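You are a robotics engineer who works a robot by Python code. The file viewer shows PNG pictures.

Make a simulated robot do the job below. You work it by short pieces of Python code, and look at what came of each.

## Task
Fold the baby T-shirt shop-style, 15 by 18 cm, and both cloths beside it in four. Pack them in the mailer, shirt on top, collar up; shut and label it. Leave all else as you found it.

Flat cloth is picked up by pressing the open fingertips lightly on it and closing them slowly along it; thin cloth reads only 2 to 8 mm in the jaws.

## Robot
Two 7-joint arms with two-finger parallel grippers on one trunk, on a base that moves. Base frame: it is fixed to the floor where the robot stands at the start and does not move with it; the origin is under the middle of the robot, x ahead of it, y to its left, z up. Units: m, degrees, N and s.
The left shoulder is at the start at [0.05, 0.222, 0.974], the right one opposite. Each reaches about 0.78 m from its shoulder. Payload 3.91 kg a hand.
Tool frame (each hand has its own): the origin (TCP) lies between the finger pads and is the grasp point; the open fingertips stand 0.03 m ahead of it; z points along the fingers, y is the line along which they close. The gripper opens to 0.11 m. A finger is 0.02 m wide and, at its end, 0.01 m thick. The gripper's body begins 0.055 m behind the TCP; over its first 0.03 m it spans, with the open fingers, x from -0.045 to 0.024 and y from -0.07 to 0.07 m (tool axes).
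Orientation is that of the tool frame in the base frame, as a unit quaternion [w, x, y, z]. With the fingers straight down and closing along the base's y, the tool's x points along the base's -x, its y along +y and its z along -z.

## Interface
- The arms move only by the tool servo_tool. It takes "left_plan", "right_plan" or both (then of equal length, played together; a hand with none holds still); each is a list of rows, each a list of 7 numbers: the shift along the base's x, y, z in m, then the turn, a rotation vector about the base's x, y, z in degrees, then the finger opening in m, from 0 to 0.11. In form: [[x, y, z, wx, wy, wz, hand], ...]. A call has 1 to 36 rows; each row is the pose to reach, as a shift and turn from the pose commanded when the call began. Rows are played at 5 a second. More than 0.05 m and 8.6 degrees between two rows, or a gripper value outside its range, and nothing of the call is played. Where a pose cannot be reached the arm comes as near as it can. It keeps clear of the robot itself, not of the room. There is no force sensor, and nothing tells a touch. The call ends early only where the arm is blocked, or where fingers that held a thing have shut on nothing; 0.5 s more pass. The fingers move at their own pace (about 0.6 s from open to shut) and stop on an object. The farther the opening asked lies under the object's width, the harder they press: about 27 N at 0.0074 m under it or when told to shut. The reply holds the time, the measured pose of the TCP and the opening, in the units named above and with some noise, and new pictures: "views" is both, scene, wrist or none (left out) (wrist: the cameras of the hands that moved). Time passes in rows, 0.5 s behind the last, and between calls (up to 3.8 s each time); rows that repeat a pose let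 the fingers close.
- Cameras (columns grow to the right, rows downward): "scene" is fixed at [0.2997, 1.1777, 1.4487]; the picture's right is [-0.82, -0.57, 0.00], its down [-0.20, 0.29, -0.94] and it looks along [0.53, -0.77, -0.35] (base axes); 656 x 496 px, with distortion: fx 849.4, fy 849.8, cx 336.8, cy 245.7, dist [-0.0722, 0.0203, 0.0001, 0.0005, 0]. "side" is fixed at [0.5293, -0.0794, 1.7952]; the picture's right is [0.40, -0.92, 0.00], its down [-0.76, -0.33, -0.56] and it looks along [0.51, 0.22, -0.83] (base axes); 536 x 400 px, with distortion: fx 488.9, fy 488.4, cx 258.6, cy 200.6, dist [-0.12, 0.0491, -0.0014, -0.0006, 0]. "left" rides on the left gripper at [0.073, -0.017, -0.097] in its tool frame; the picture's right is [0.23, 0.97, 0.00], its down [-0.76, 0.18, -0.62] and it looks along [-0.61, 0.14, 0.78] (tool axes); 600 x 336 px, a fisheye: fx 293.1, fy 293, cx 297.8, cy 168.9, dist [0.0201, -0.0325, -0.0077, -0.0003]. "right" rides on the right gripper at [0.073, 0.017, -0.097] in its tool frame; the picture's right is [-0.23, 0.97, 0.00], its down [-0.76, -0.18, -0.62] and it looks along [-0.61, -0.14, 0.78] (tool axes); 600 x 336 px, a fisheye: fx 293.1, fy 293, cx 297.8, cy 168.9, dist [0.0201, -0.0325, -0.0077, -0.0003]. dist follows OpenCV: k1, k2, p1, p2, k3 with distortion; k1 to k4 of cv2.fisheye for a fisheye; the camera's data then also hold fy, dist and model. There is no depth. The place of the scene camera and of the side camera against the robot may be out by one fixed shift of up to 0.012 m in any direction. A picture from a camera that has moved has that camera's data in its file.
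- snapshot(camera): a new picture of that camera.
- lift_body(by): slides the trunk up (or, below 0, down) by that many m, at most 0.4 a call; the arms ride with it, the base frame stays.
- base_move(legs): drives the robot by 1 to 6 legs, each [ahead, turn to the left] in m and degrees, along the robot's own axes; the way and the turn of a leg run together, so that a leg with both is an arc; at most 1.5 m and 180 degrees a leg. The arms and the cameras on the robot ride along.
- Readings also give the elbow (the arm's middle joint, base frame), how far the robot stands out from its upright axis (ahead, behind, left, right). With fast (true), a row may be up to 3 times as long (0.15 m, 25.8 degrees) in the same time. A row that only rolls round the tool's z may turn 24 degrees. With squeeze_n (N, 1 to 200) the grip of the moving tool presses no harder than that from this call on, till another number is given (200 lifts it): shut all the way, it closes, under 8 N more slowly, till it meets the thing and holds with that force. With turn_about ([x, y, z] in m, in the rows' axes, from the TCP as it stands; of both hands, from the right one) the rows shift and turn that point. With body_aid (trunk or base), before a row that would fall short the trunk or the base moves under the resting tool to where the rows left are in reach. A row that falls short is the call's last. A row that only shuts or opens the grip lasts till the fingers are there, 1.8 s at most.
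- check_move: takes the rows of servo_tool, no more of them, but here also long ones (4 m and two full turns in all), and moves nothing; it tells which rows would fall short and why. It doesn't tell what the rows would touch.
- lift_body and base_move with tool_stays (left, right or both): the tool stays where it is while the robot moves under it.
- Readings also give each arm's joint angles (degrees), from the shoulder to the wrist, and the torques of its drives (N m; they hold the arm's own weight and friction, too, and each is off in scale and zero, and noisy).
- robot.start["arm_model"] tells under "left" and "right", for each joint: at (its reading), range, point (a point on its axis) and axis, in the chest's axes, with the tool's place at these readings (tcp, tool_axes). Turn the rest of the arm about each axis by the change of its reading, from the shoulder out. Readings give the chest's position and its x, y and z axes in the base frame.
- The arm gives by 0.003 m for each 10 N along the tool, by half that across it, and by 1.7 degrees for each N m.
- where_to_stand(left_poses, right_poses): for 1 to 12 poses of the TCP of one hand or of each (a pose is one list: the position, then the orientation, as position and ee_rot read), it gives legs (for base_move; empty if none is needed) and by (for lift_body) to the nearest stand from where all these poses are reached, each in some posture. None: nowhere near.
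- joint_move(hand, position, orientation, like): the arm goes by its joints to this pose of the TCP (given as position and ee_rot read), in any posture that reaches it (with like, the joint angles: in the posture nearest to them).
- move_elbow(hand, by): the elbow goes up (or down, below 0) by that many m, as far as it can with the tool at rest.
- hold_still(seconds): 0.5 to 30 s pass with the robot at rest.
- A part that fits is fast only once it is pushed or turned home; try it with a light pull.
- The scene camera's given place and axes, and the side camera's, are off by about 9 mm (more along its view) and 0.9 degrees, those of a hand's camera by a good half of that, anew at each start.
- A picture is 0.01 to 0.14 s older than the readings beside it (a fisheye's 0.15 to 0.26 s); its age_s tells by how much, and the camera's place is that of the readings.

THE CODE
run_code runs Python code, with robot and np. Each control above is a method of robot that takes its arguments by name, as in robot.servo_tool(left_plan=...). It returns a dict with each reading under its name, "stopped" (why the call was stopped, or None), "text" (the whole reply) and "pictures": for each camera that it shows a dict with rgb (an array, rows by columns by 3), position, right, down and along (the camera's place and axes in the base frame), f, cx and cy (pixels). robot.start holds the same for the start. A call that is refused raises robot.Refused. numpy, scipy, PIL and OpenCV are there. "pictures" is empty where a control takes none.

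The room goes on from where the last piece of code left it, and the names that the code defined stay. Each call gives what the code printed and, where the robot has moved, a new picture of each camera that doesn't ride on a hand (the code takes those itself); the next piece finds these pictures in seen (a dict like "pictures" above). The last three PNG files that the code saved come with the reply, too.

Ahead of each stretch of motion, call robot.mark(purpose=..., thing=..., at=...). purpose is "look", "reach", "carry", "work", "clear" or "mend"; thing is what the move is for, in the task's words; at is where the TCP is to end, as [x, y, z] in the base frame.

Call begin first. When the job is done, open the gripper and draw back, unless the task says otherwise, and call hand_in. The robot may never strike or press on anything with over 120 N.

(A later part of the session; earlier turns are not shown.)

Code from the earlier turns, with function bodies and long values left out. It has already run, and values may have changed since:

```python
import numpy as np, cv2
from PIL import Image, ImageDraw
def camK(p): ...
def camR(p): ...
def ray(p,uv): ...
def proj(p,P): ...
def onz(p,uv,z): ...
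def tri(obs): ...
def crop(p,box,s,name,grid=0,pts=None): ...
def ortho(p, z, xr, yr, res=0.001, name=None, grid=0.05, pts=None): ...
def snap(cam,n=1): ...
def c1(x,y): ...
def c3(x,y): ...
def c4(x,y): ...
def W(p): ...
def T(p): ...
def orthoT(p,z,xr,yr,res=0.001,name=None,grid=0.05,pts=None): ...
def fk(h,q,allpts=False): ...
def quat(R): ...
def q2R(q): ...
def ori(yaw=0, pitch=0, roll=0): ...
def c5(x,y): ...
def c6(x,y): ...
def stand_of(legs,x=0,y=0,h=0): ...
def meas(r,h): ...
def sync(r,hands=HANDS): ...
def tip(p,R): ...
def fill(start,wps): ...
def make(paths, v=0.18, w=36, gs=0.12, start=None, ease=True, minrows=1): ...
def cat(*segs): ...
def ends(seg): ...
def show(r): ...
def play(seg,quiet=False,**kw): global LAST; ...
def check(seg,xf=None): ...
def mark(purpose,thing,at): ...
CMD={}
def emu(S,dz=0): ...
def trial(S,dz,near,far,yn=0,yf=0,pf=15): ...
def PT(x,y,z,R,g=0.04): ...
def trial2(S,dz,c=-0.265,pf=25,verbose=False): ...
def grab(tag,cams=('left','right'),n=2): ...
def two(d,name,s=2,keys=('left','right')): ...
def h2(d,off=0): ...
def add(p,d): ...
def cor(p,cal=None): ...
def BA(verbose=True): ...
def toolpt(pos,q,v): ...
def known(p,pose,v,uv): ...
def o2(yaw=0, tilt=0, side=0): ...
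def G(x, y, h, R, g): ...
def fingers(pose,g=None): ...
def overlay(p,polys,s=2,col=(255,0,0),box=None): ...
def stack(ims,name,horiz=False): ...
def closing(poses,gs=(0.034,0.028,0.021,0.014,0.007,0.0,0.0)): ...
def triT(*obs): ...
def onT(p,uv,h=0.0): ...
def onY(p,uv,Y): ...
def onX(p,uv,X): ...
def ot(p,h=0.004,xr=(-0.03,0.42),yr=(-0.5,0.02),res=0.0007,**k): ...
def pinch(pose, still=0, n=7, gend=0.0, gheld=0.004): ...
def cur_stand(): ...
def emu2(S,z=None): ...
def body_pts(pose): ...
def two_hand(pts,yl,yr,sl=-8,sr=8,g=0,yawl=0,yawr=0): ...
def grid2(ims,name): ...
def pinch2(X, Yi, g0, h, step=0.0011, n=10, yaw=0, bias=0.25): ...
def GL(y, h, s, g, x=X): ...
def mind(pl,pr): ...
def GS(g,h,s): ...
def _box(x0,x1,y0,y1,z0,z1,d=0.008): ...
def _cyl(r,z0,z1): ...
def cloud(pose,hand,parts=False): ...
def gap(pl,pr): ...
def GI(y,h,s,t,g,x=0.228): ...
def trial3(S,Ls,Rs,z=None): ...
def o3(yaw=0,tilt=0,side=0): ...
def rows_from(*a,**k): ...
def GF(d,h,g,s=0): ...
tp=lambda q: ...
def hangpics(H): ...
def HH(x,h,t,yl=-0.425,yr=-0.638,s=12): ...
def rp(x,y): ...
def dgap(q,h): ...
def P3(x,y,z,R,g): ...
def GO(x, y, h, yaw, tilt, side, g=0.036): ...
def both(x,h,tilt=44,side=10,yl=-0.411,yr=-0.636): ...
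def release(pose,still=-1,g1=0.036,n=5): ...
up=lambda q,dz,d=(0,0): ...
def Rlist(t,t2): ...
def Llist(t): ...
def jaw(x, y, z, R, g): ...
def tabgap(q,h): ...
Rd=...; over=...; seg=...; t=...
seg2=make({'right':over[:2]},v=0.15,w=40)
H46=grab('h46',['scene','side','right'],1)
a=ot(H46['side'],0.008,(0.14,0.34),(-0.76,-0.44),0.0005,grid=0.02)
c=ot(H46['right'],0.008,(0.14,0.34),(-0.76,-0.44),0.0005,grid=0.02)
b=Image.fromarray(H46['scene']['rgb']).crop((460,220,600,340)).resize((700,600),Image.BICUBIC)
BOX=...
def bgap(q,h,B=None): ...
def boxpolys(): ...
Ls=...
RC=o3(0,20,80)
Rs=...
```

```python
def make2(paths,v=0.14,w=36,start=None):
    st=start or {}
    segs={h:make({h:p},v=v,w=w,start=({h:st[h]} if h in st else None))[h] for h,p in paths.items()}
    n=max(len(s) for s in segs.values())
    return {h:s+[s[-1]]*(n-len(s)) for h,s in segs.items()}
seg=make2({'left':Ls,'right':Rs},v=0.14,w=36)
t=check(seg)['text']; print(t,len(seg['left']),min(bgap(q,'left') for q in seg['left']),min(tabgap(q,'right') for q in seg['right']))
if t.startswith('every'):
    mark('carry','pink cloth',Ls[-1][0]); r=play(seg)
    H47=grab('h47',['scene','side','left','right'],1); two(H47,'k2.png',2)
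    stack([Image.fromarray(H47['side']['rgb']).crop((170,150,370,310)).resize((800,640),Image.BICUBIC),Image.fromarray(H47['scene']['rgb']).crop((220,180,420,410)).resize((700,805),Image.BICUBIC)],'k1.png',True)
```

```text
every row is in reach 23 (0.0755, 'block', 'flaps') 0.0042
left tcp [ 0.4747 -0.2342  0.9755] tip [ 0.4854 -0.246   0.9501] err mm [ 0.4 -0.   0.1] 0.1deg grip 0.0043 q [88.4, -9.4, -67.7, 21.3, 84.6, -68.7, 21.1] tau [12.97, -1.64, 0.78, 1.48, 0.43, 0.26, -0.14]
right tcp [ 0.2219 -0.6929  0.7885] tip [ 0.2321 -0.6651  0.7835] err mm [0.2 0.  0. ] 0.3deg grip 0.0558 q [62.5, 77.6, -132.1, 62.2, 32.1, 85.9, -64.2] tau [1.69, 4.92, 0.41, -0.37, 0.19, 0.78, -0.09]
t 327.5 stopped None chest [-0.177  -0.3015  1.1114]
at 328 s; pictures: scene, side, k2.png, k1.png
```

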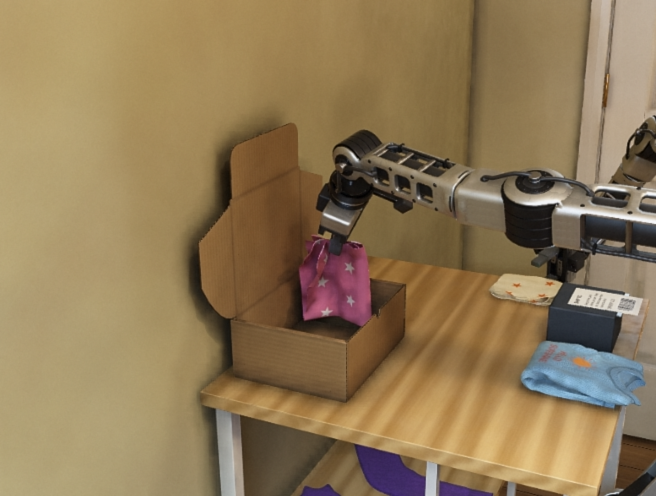

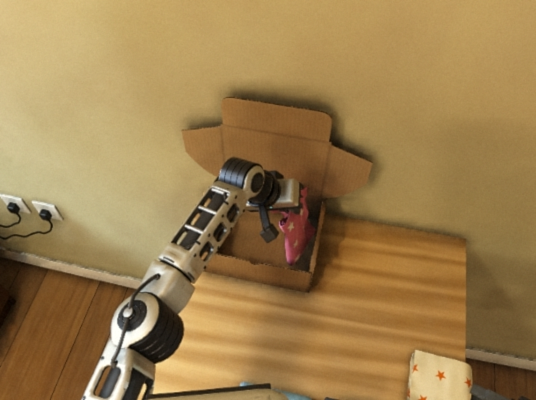

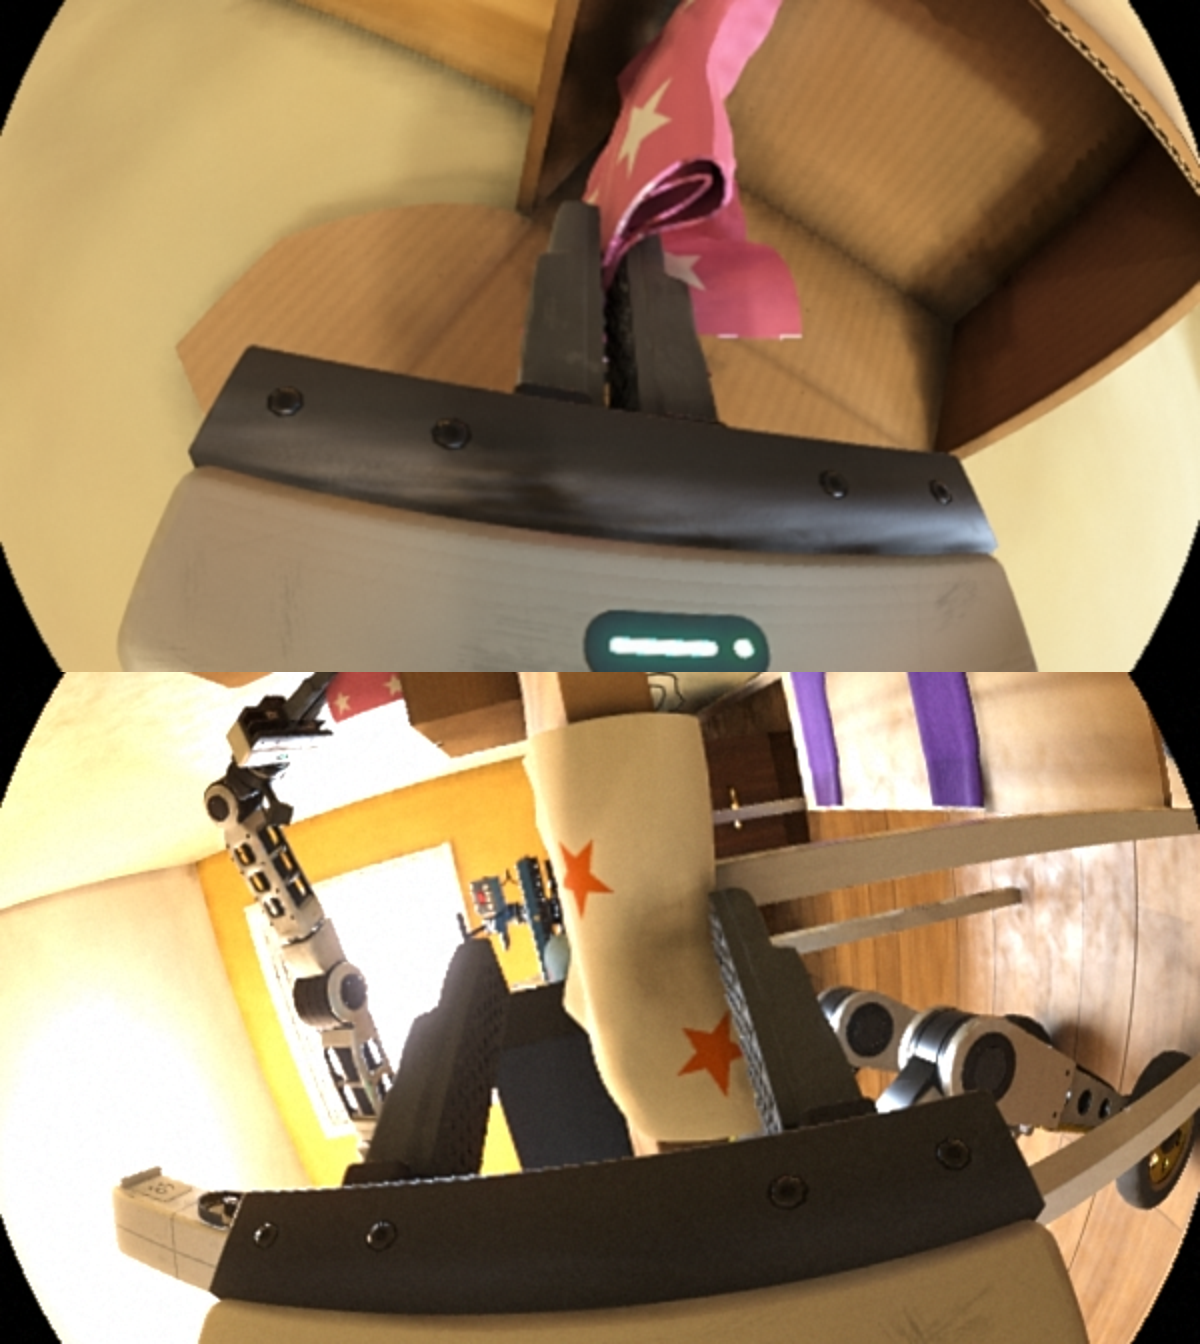

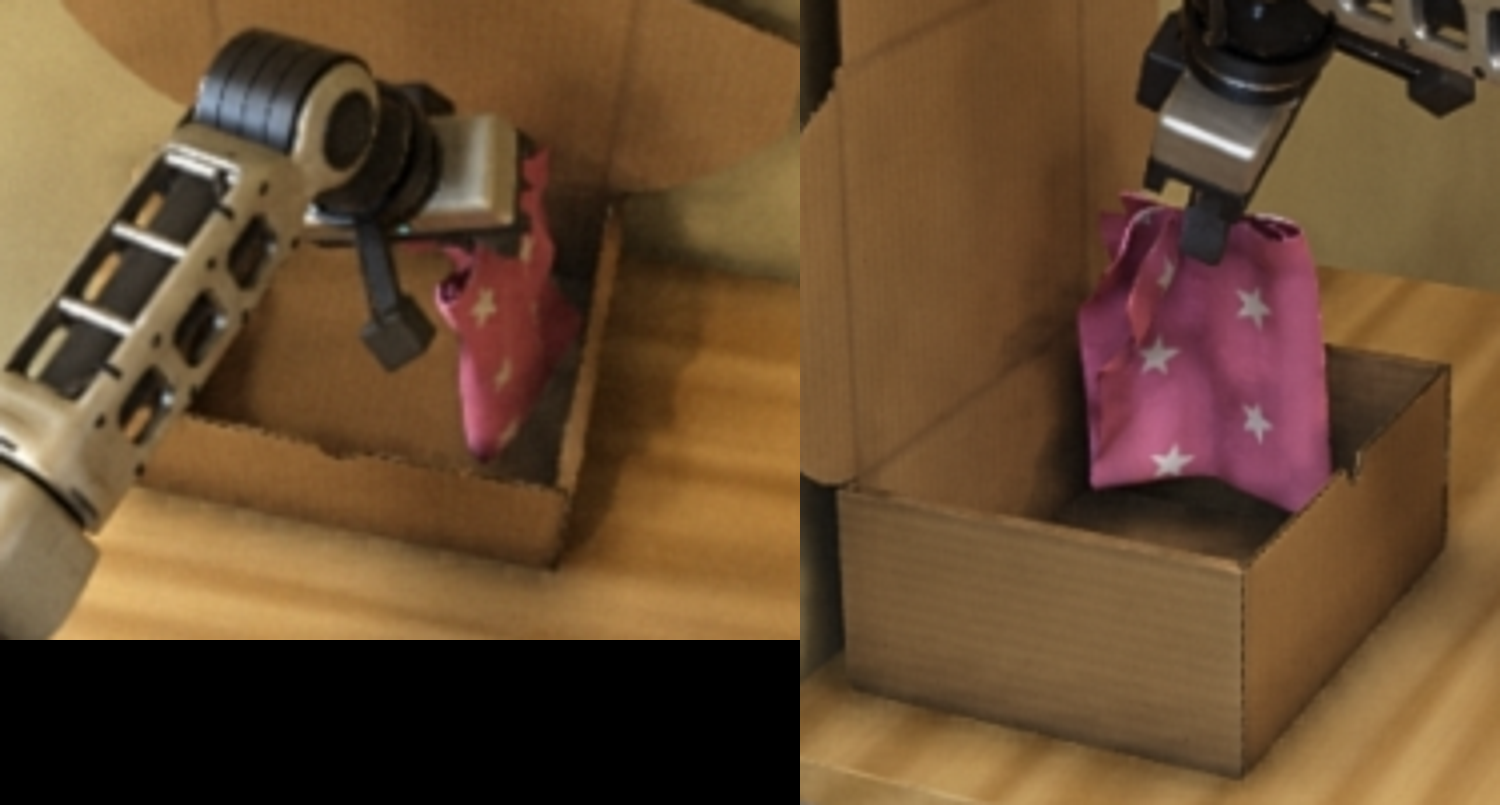

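```python
print('star on loop',triT((H47['right'],(357.5,189)),(H46['right'],(392,129))))
print('star top',triT((H47['right'],(291,104)),(H46['right'],(360,65))))
print('far corner',triT((H47['right'],(335,21)),(H46['right'],(381,10))))
sc,sd=H47['scene'],H47['side']
print('pink near bottom',triT((sc,(220+(1300-800)/3.5,180+510/3.5)),(sd,(170+485/4,150+458/4))))
print('pink far bottom',onX(sc,(220+(1093-800)/3.5,180+488/3.5),0.54))
crop(H47['right'],(230,0,430,260),4,'k1.png')
Ls=[P3(0.486,y,z,o2(0,21,rl),0) for y,z,rl in [(-0.236,0.918,-25),(-0.208,0.882,-24),(-0.175,0.855,-21),(-0.146,0.838,-17)]]
print([bgap(q,'left') for q in Ls],check({'left':Ls})['text'])
```

```text
star on loop (array([ 0.1966, -0.6778,  0.7627]), array([5.1, 5.1]))
star top (array([ 0.2509, -0.6615,  0.7843]), array([1.5, 1.5]))
far corner (array([ 0.2875, -0.684 ,  0.7589]), array([3.3, 3.3]))
pink near bottom (array([ 0.4361, -0.2592,  0.8071]), array([5.5, 5.5]))
pink far bottom [ 0.54   -0.2299  0.8151]
[(0.0687, 'f-', 'R'), (0.0647, 'rail', 'F'), (0.0366, 'rail', 'L'), (0.0127, 'rail', 'L')] every row is in reach
at 328 s; pictures: scene, side, k1.png
```

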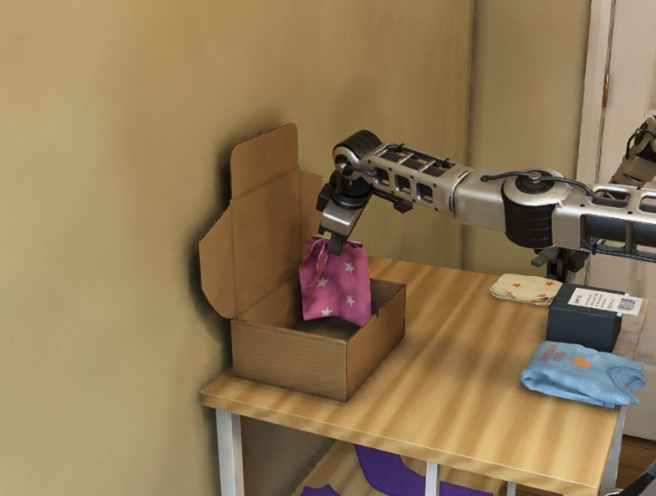

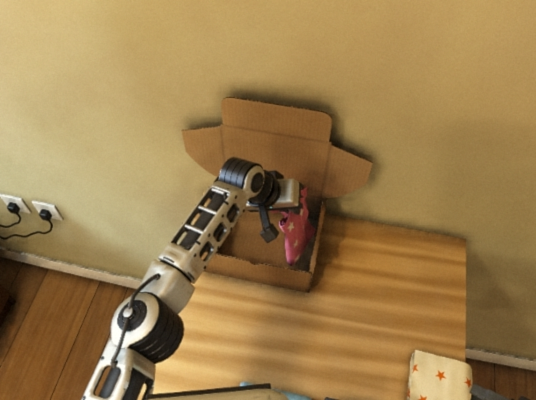

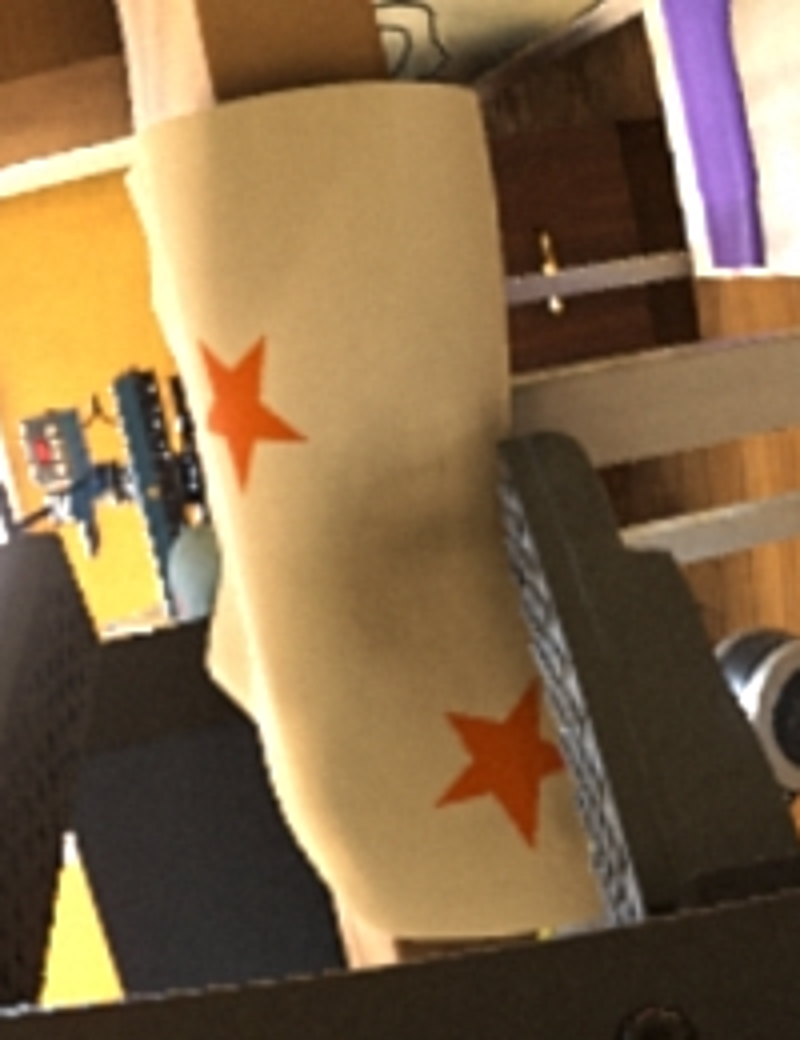

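```python
RC=o3(0,20,86)
Rq=[jaw(0.2315,-0.673,0.748,o3(0,20,83),0.06),jaw(0.232,-0.671,0.741,RC,0.064)]+[jaw(0.2325,y,z,RC,g) for y,z,g in [(-0.669,0.743,0.064),(-0.669,0.753,0.057),(-0.670,0.763,0.049),(-0.672,0.772,0.042),(-0.673,0.779,0.036),(-0.6695,0.782,0.03)]]
segL=make({'left':Ls},v=0.075,w=30)['left']
n=max(len(segL),len(Rq)); seg={'left':segL+[segL[-1]]*(n-len(segL)),'right':Rq+[Rq[-1]]*(n-len(Rq))}
t=check(seg)['text']; print(t,n,min(bgap(q,'left') for q in seg['left']),min(tabgap(q,'right') for q in seg['right']))
def boxpics(H,cams=('left','right')):
    two(H,'k2.png',2,keys=cams)
    stack([Image.fromarray(H['side']['rgb']).crop((170,150,370,310)).resize((800,640),Image.BICUBIC),Image.fromarray(H['scene']['rgb']).crop((220,180,420,410)).resize((700,805),Image.BICUBIC)],'k1.png',True)
if t.startswith('every'):
    mark('carry','pink cloth',Ls[-1][0]); r=play(seg)
    H48=grab('h48',['scene','side','left','right'],1); boxpics(H48)
```

```text
every row is in reach 12 (0.0127, 'rail', 'L') 0.0038
left tcp [ 0.4753 -0.1377  0.8646] tip [ 0.4861 -0.1458  0.8378] err mm [ 0.1  0.1 -0.2] 0.1deg grip 0.0043 q [79.3, -0.5, -75.0, 23.7, 84.1, -62.0, 12.5] tau [12.34, -0.93, 0.44, 1.52, 0.28, 0.18, -0.09]
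right tcp [ 0.2223 -0.6966  0.7989] tip [ 0.2325 -0.6684  0.797 ] err mm [ 0. -0. -0.] 0.2deg grip 0.0304 q [52.0, 76.8, -120.4, 58.4, 32.8, 92.4, -60.7] tau [2.1, 6.8, 1.02, -0.49, 0.29, 0.8, -0.05]
t 331.4 stopped None chest [-0.177  -0.3015  1.1099]
at 332 s; pictures: scene, side, k2.png, k1.png
```

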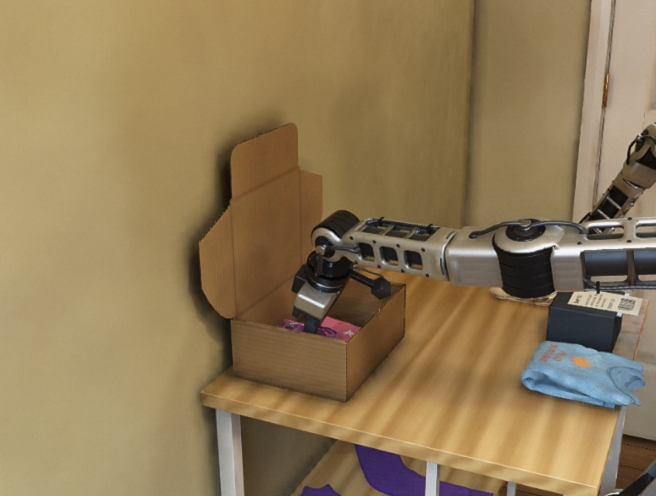

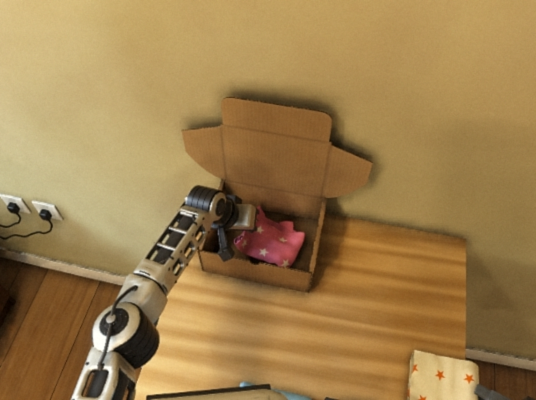

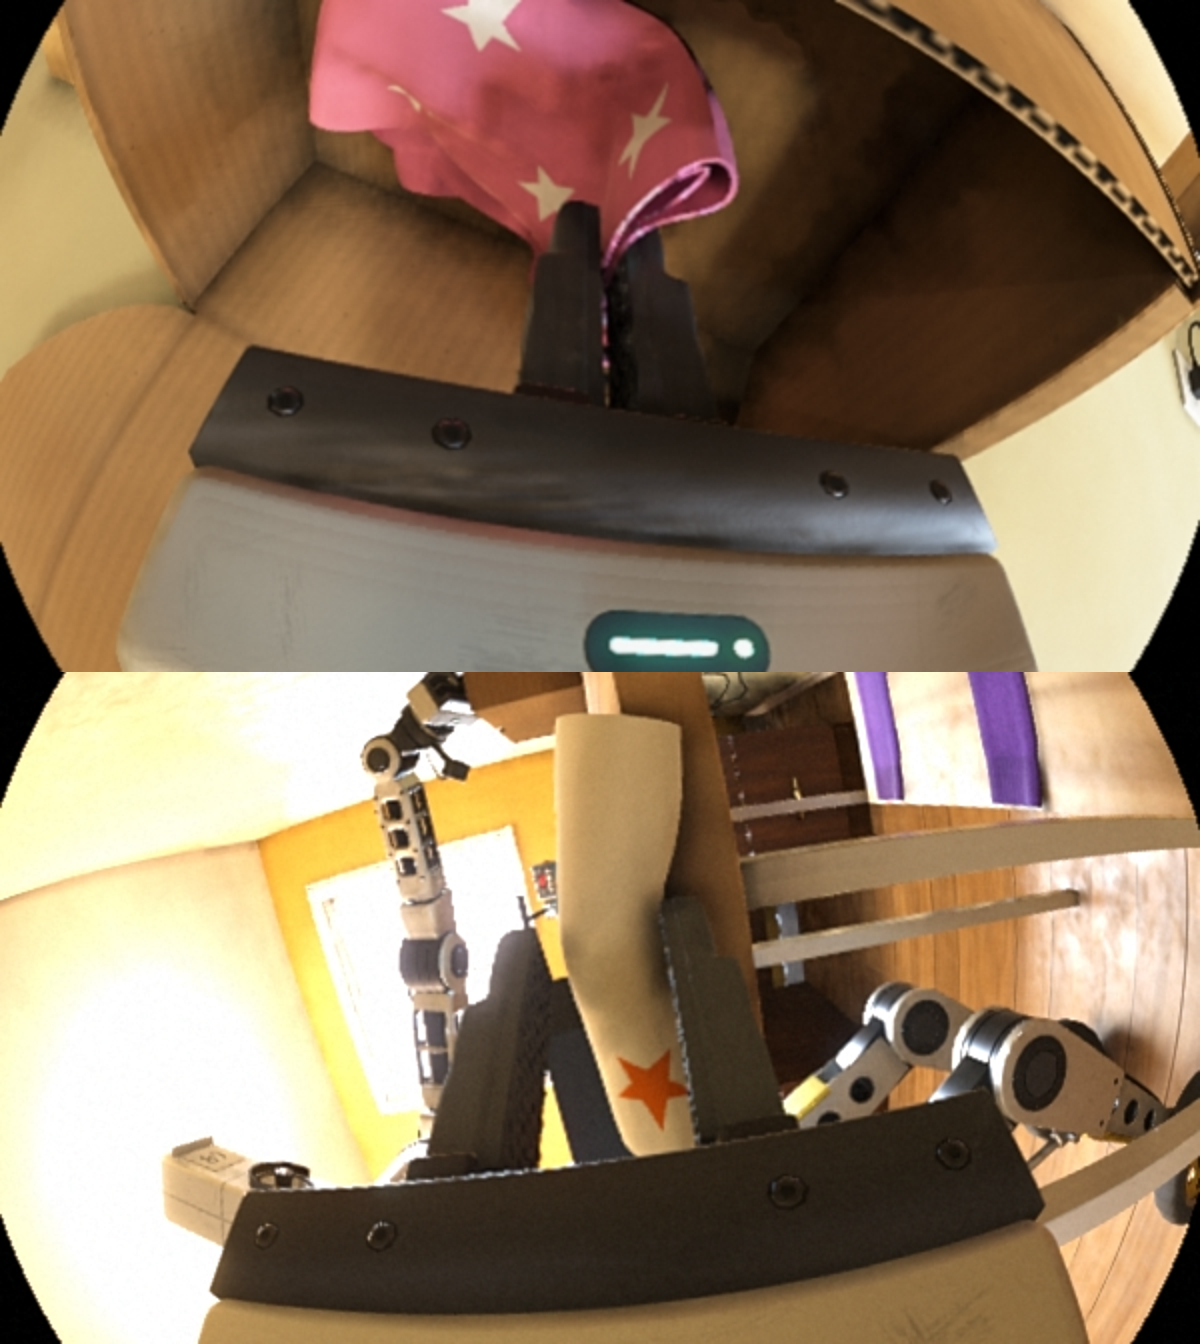

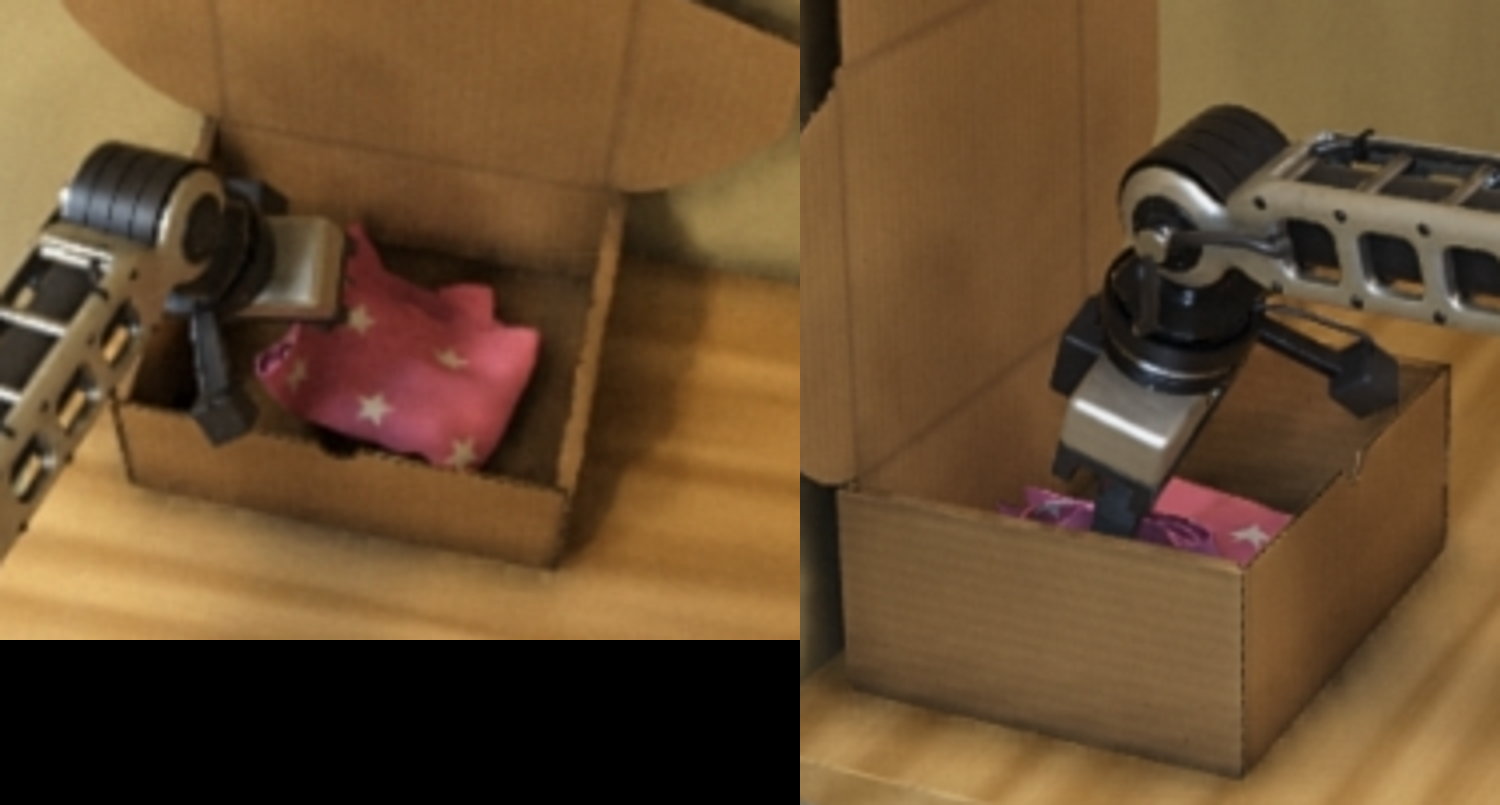

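```python
S4=grab('h48b',['side'],4)['side']
stack([ot(p,0.012,(0.38,0.60),(-0.32,-0.06),0.0004,grid=0.02) for p in (S4,H48['left'])],'k1.png')
crop(H48['left'],(130,0,400,170),4,'k2.png')
```

```text
at 332 s; pictures: k1.png, k2.png
```

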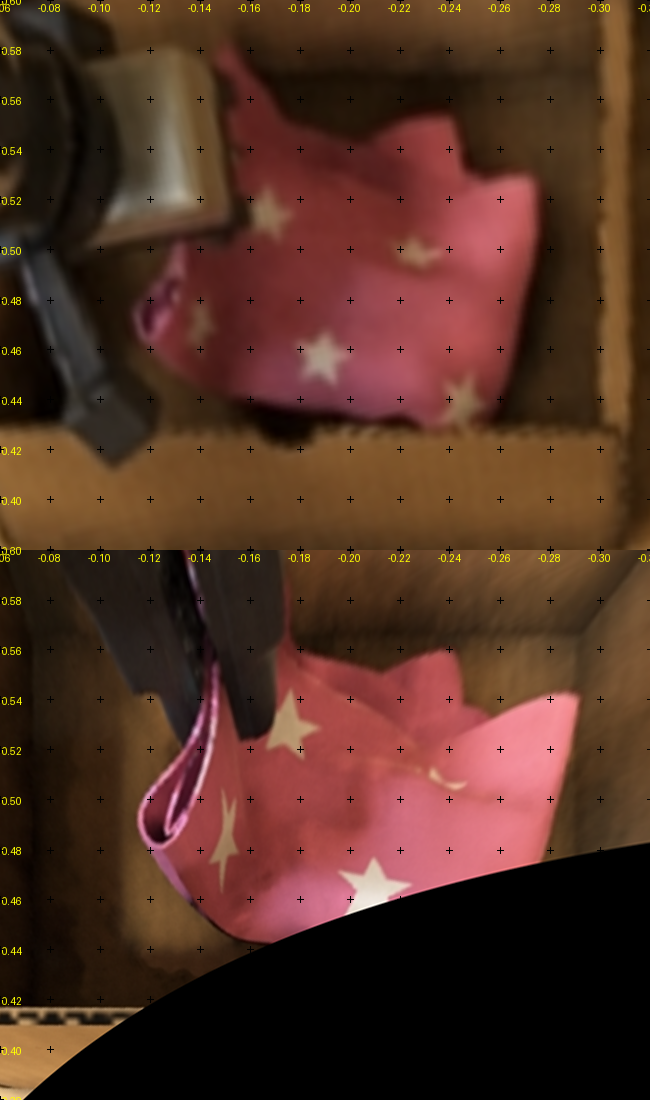

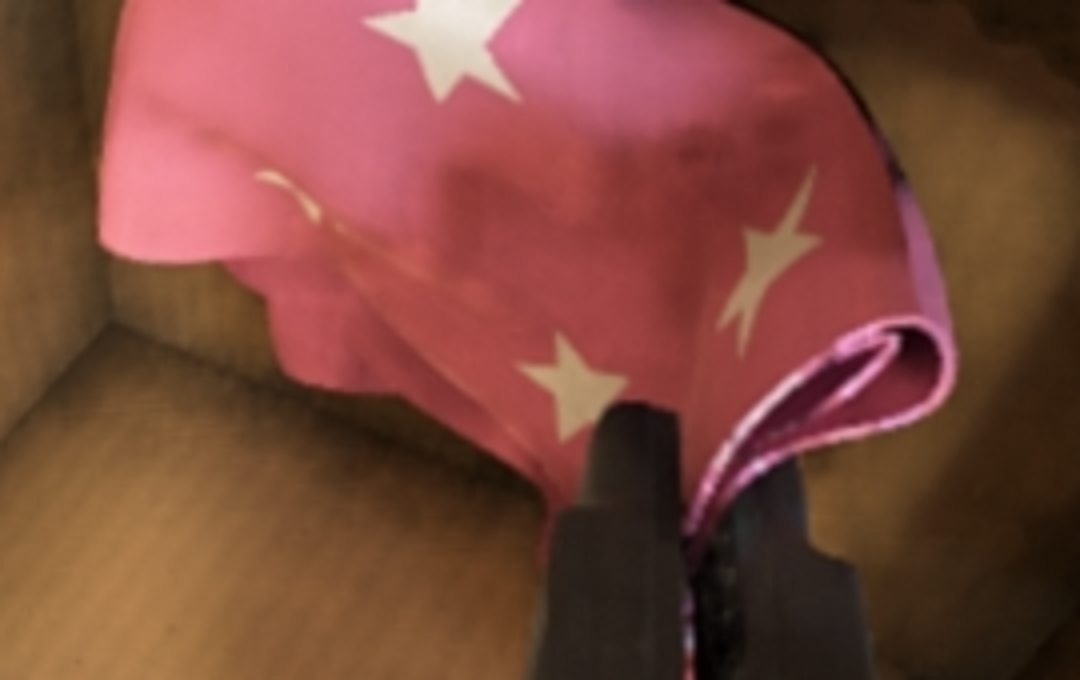

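```python
RLr=o2(0,21,-17)
Ld=[P3(0.486,-0.137,0.835,RLr,0),P3(0.486,-0.130,0.833,RLr,0)]
Lo=[P3(0.486,-0.1305,0.834,RLr,0.012),P3(0.486,-0.130,0.836,RLr,0.022),P3(0.486,-0.127,0.843,RLr,0.026),P3(0.484,-0.120,0.862,RLr,0.026),P3(0.478,-0.114,0.89,RLr,0.026),P3(0.465,-0.108,0.915,RLr,0.026),P3(0.45,-0.104,0.93,RLr,0.026)]
Rc=pinch(CMD['right'],still=1,n=4,gheld=0.005)
print([bgap(q,'left') for q in Ld+Lo])
n=len(Ld+Lo); seg={'left':Ld+Lo,'right':Rc+[Rc[-1]]*(n-len(Rc))}
t=check(seg)['text']; print(t)
if t.startswith('every'):
    mark('carry','pink cloth',Ld[-1][0]); r=play(seg)
    H49=grab('h49',['scene','side','left','right'],1); boxpics(H49)
    stack([ot(H49[c],0.012,(0.38,0.60),(-0.32,-0.06),0.0004,grid=0.02) for c in ('side','left')],'k3.png')
```

```text
[(0.0096, 'rail', 'L'), (0.0092, 'rail', 'L'), (0.0098, 'rail', 'L'), (0.0118, 'rail', 'L'), (0.0126, 'f+', 'L'), (0.0115, 'f+', 'L'), (0.0199, 'f+', 'L'), (0.0321, 'f+', 'L'), (0.0445, 'f+', 'L')]
every row is in reach
left tcp [ 0.4391 -0.0954  0.9566] tip [ 0.4499 -0.1035  0.9298] err mm [-0.2  0.4 -0.2] 0.1deg grip 0.0264 q [84.8, 18.0, -74.6, 53.6, 84.1, -72.0, 26.1] tau [12.13, -1.08, 2.63, 0.79, 0.43, 0.19, -0.15]
right tcp [ 0.2224 -0.6975  0.7862] tip [ 0.2326 -0.6694  0.7843] err mm [ 0.2 -0.1 -0.3] 0.2deg grip 0.0041 q [49.0, 73.8, -120.4, 54.3, 35.0, 94.3, -61.6] tau [2.62, 7.43, 0.34, -0.17, 0.11, 0.67, -0.08]
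t 333.8 stopped None chest [-0.177  -0.3015  1.1108]
at 334 s; pictures: scene, side, k2.png, k1.png, k3.png
```

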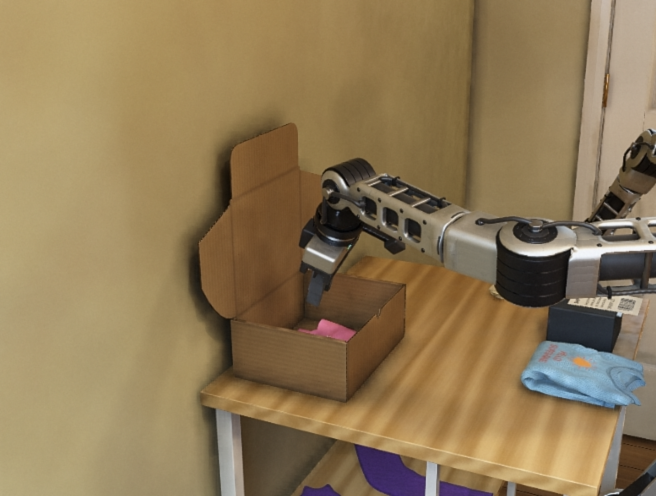

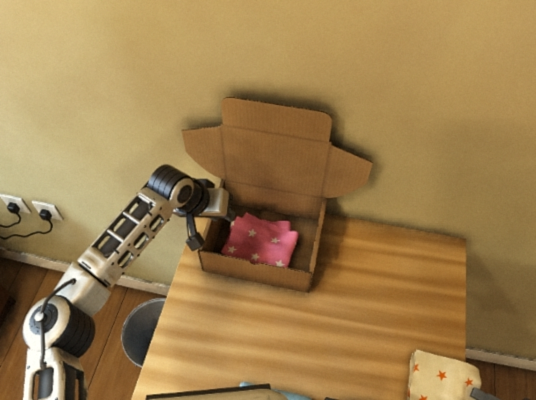

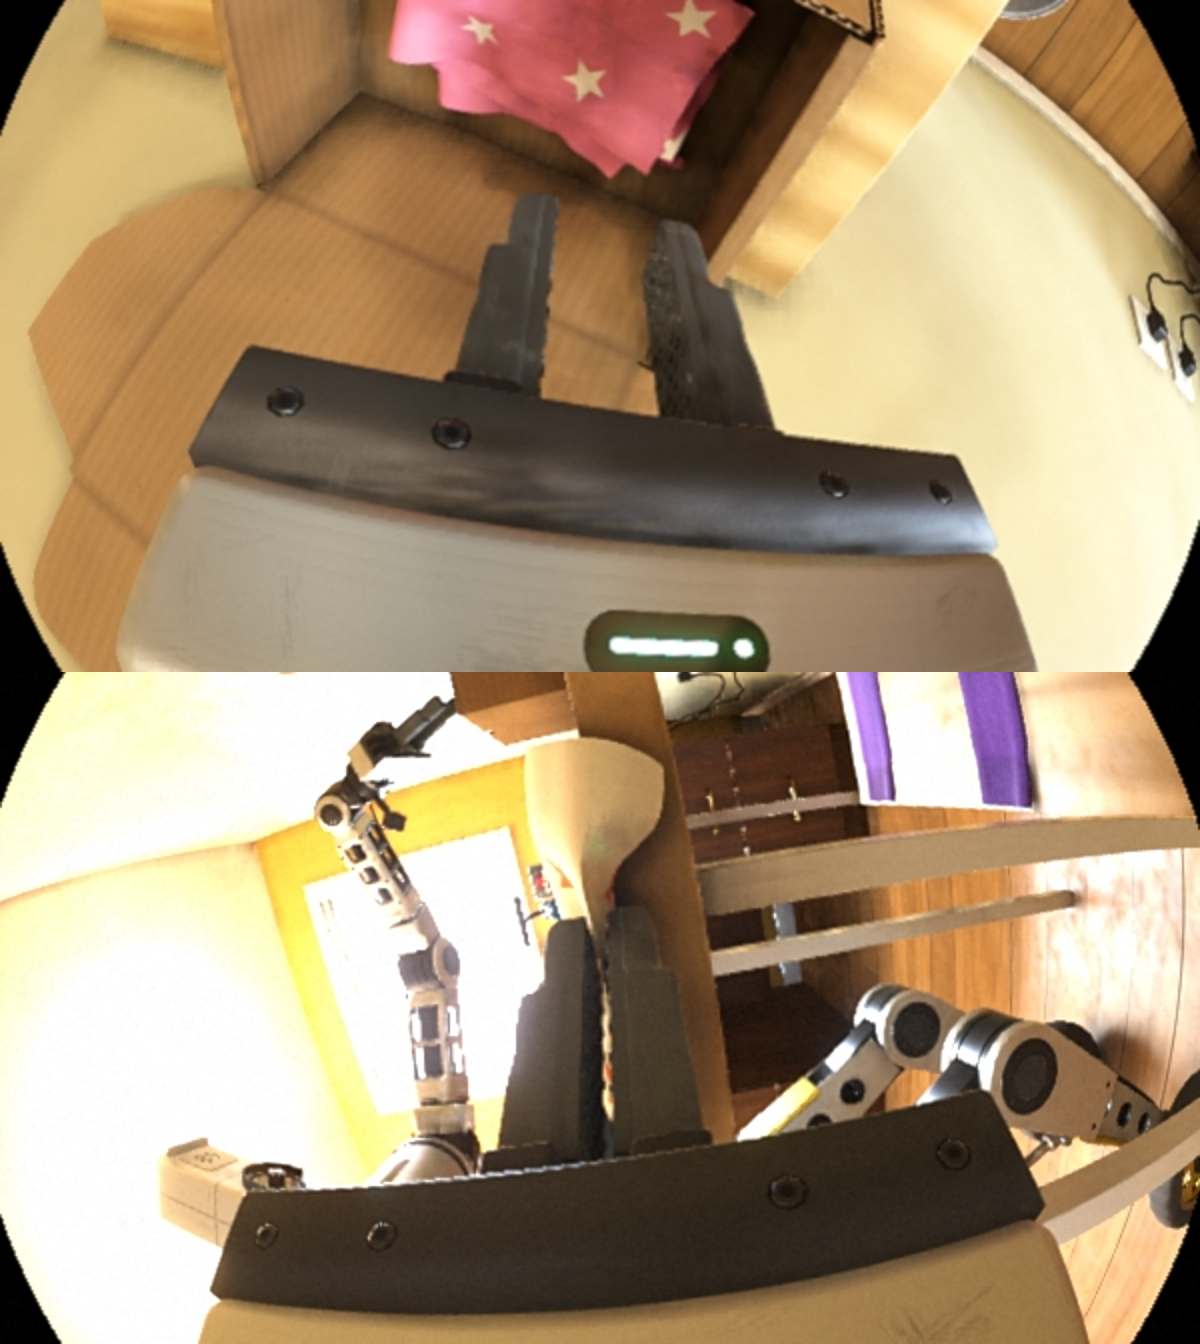

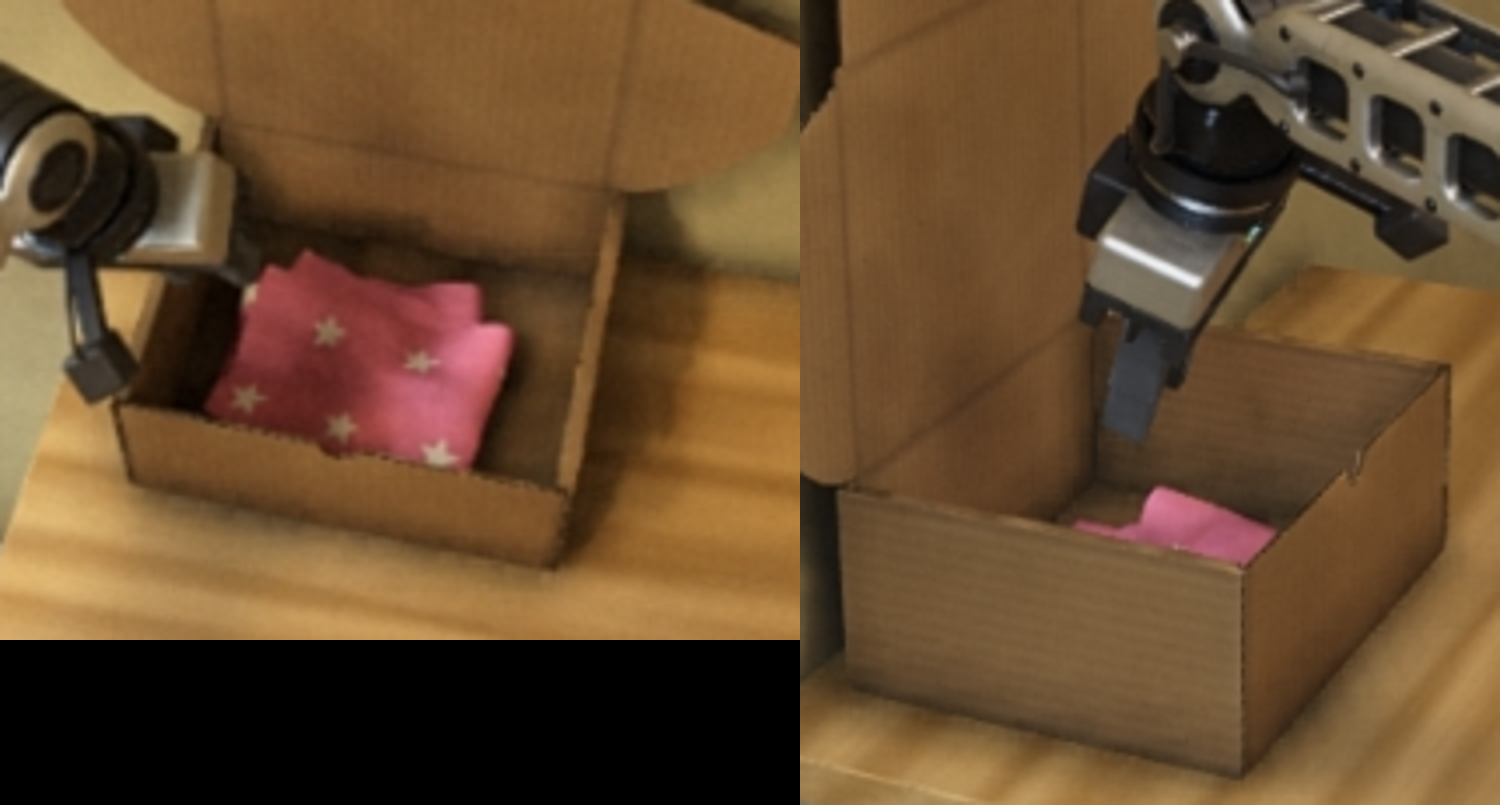

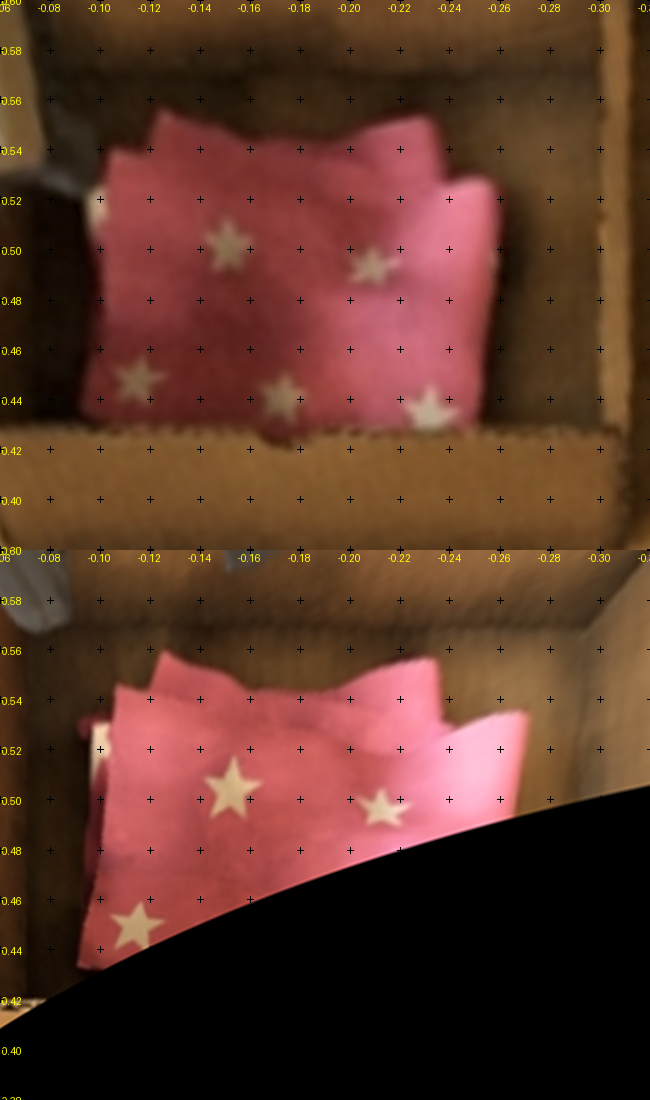

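```python
Rs=[P3(x,y,z,o3(0,20,rl),0) for x,y,z,rl in [(0.2326,-0.668,0.805,76),(0.233,-0.655,0.85,58),(0.24,-0.62,0.92,42),(0.265,-0.54,0.99,32),(0.33,-0.43,1.035,27),(0.42,-0.32,1.045,25),(0.476,-0.22,1.035,25),(0.486,-0.15,1.0,25),(0.486,-0.135,0.96,25)]]
Ls=[P3(0.39,-0.09,0.945,o2(0,18,-14),0.035),P3(0.27,-0.12,0.93,o2(0,10,-8),0.055),P3(0.16,-0.21,0.885,o2(0,3,-3),0.075),G(0.104,-0.275,0.06,o2(0,0,0),0.08)]
seg=make2({'left':Ls,'right':Rs},v=0.15,w=36)
t=check(seg)['text']; print(t,len(seg['left']),min(bgap(q,'left') for q in seg['left']),min(bgap(q,'right') for q in seg['right']),min(gap(a,b) for a,b in zip(seg['left'],seg['right'])),min(dgap(q,'left') for q in seg['left']))
if t.startswith('every'):
    mark('carry','cream cloth',Rs[-1][0]); r=play(seg)
    H50=grab('h50',['scene','side','left','right'],1); boxpics(H50)
```

```text
every row is in reach 29 (0.0484, 'f+', 'L') (0.0374, 'cam', 'flaps') (0.1631, 'wrist', 'block') 0.045
left tcp [ 0.1042 -0.2752  0.8692] tip [ 0.1042 -0.2751  0.8392] err mm [ 0.2 -0.2  0.2] 0.3deg grip 0.0809 q [78.3, 10.2, -90.7, 116.1, 78.5, -92.8, 95.2] tau [7.23, -1.09, 2.93, 0.43, 0.25, 0.01, -0.11]
right tcp [ 0.4759 -0.1467  0.9855] tip [ 0.4861 -0.1347  0.96  ] err mm [ 0.2  0.2 -0. ] 0.4deg grip 0.0041 q [87.1, -6.1, -64.1, 29.9, -111.0, 68.4, 47.8] tau [9.99, 1.06, 1.2, 3.51, -0.26, -0.42, 0.01]
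t 340.0 stopped None chest [-0.1771 -0.3014  1.1107]
at 340 s; pictures: scene, side, k2.png, k1.png
```

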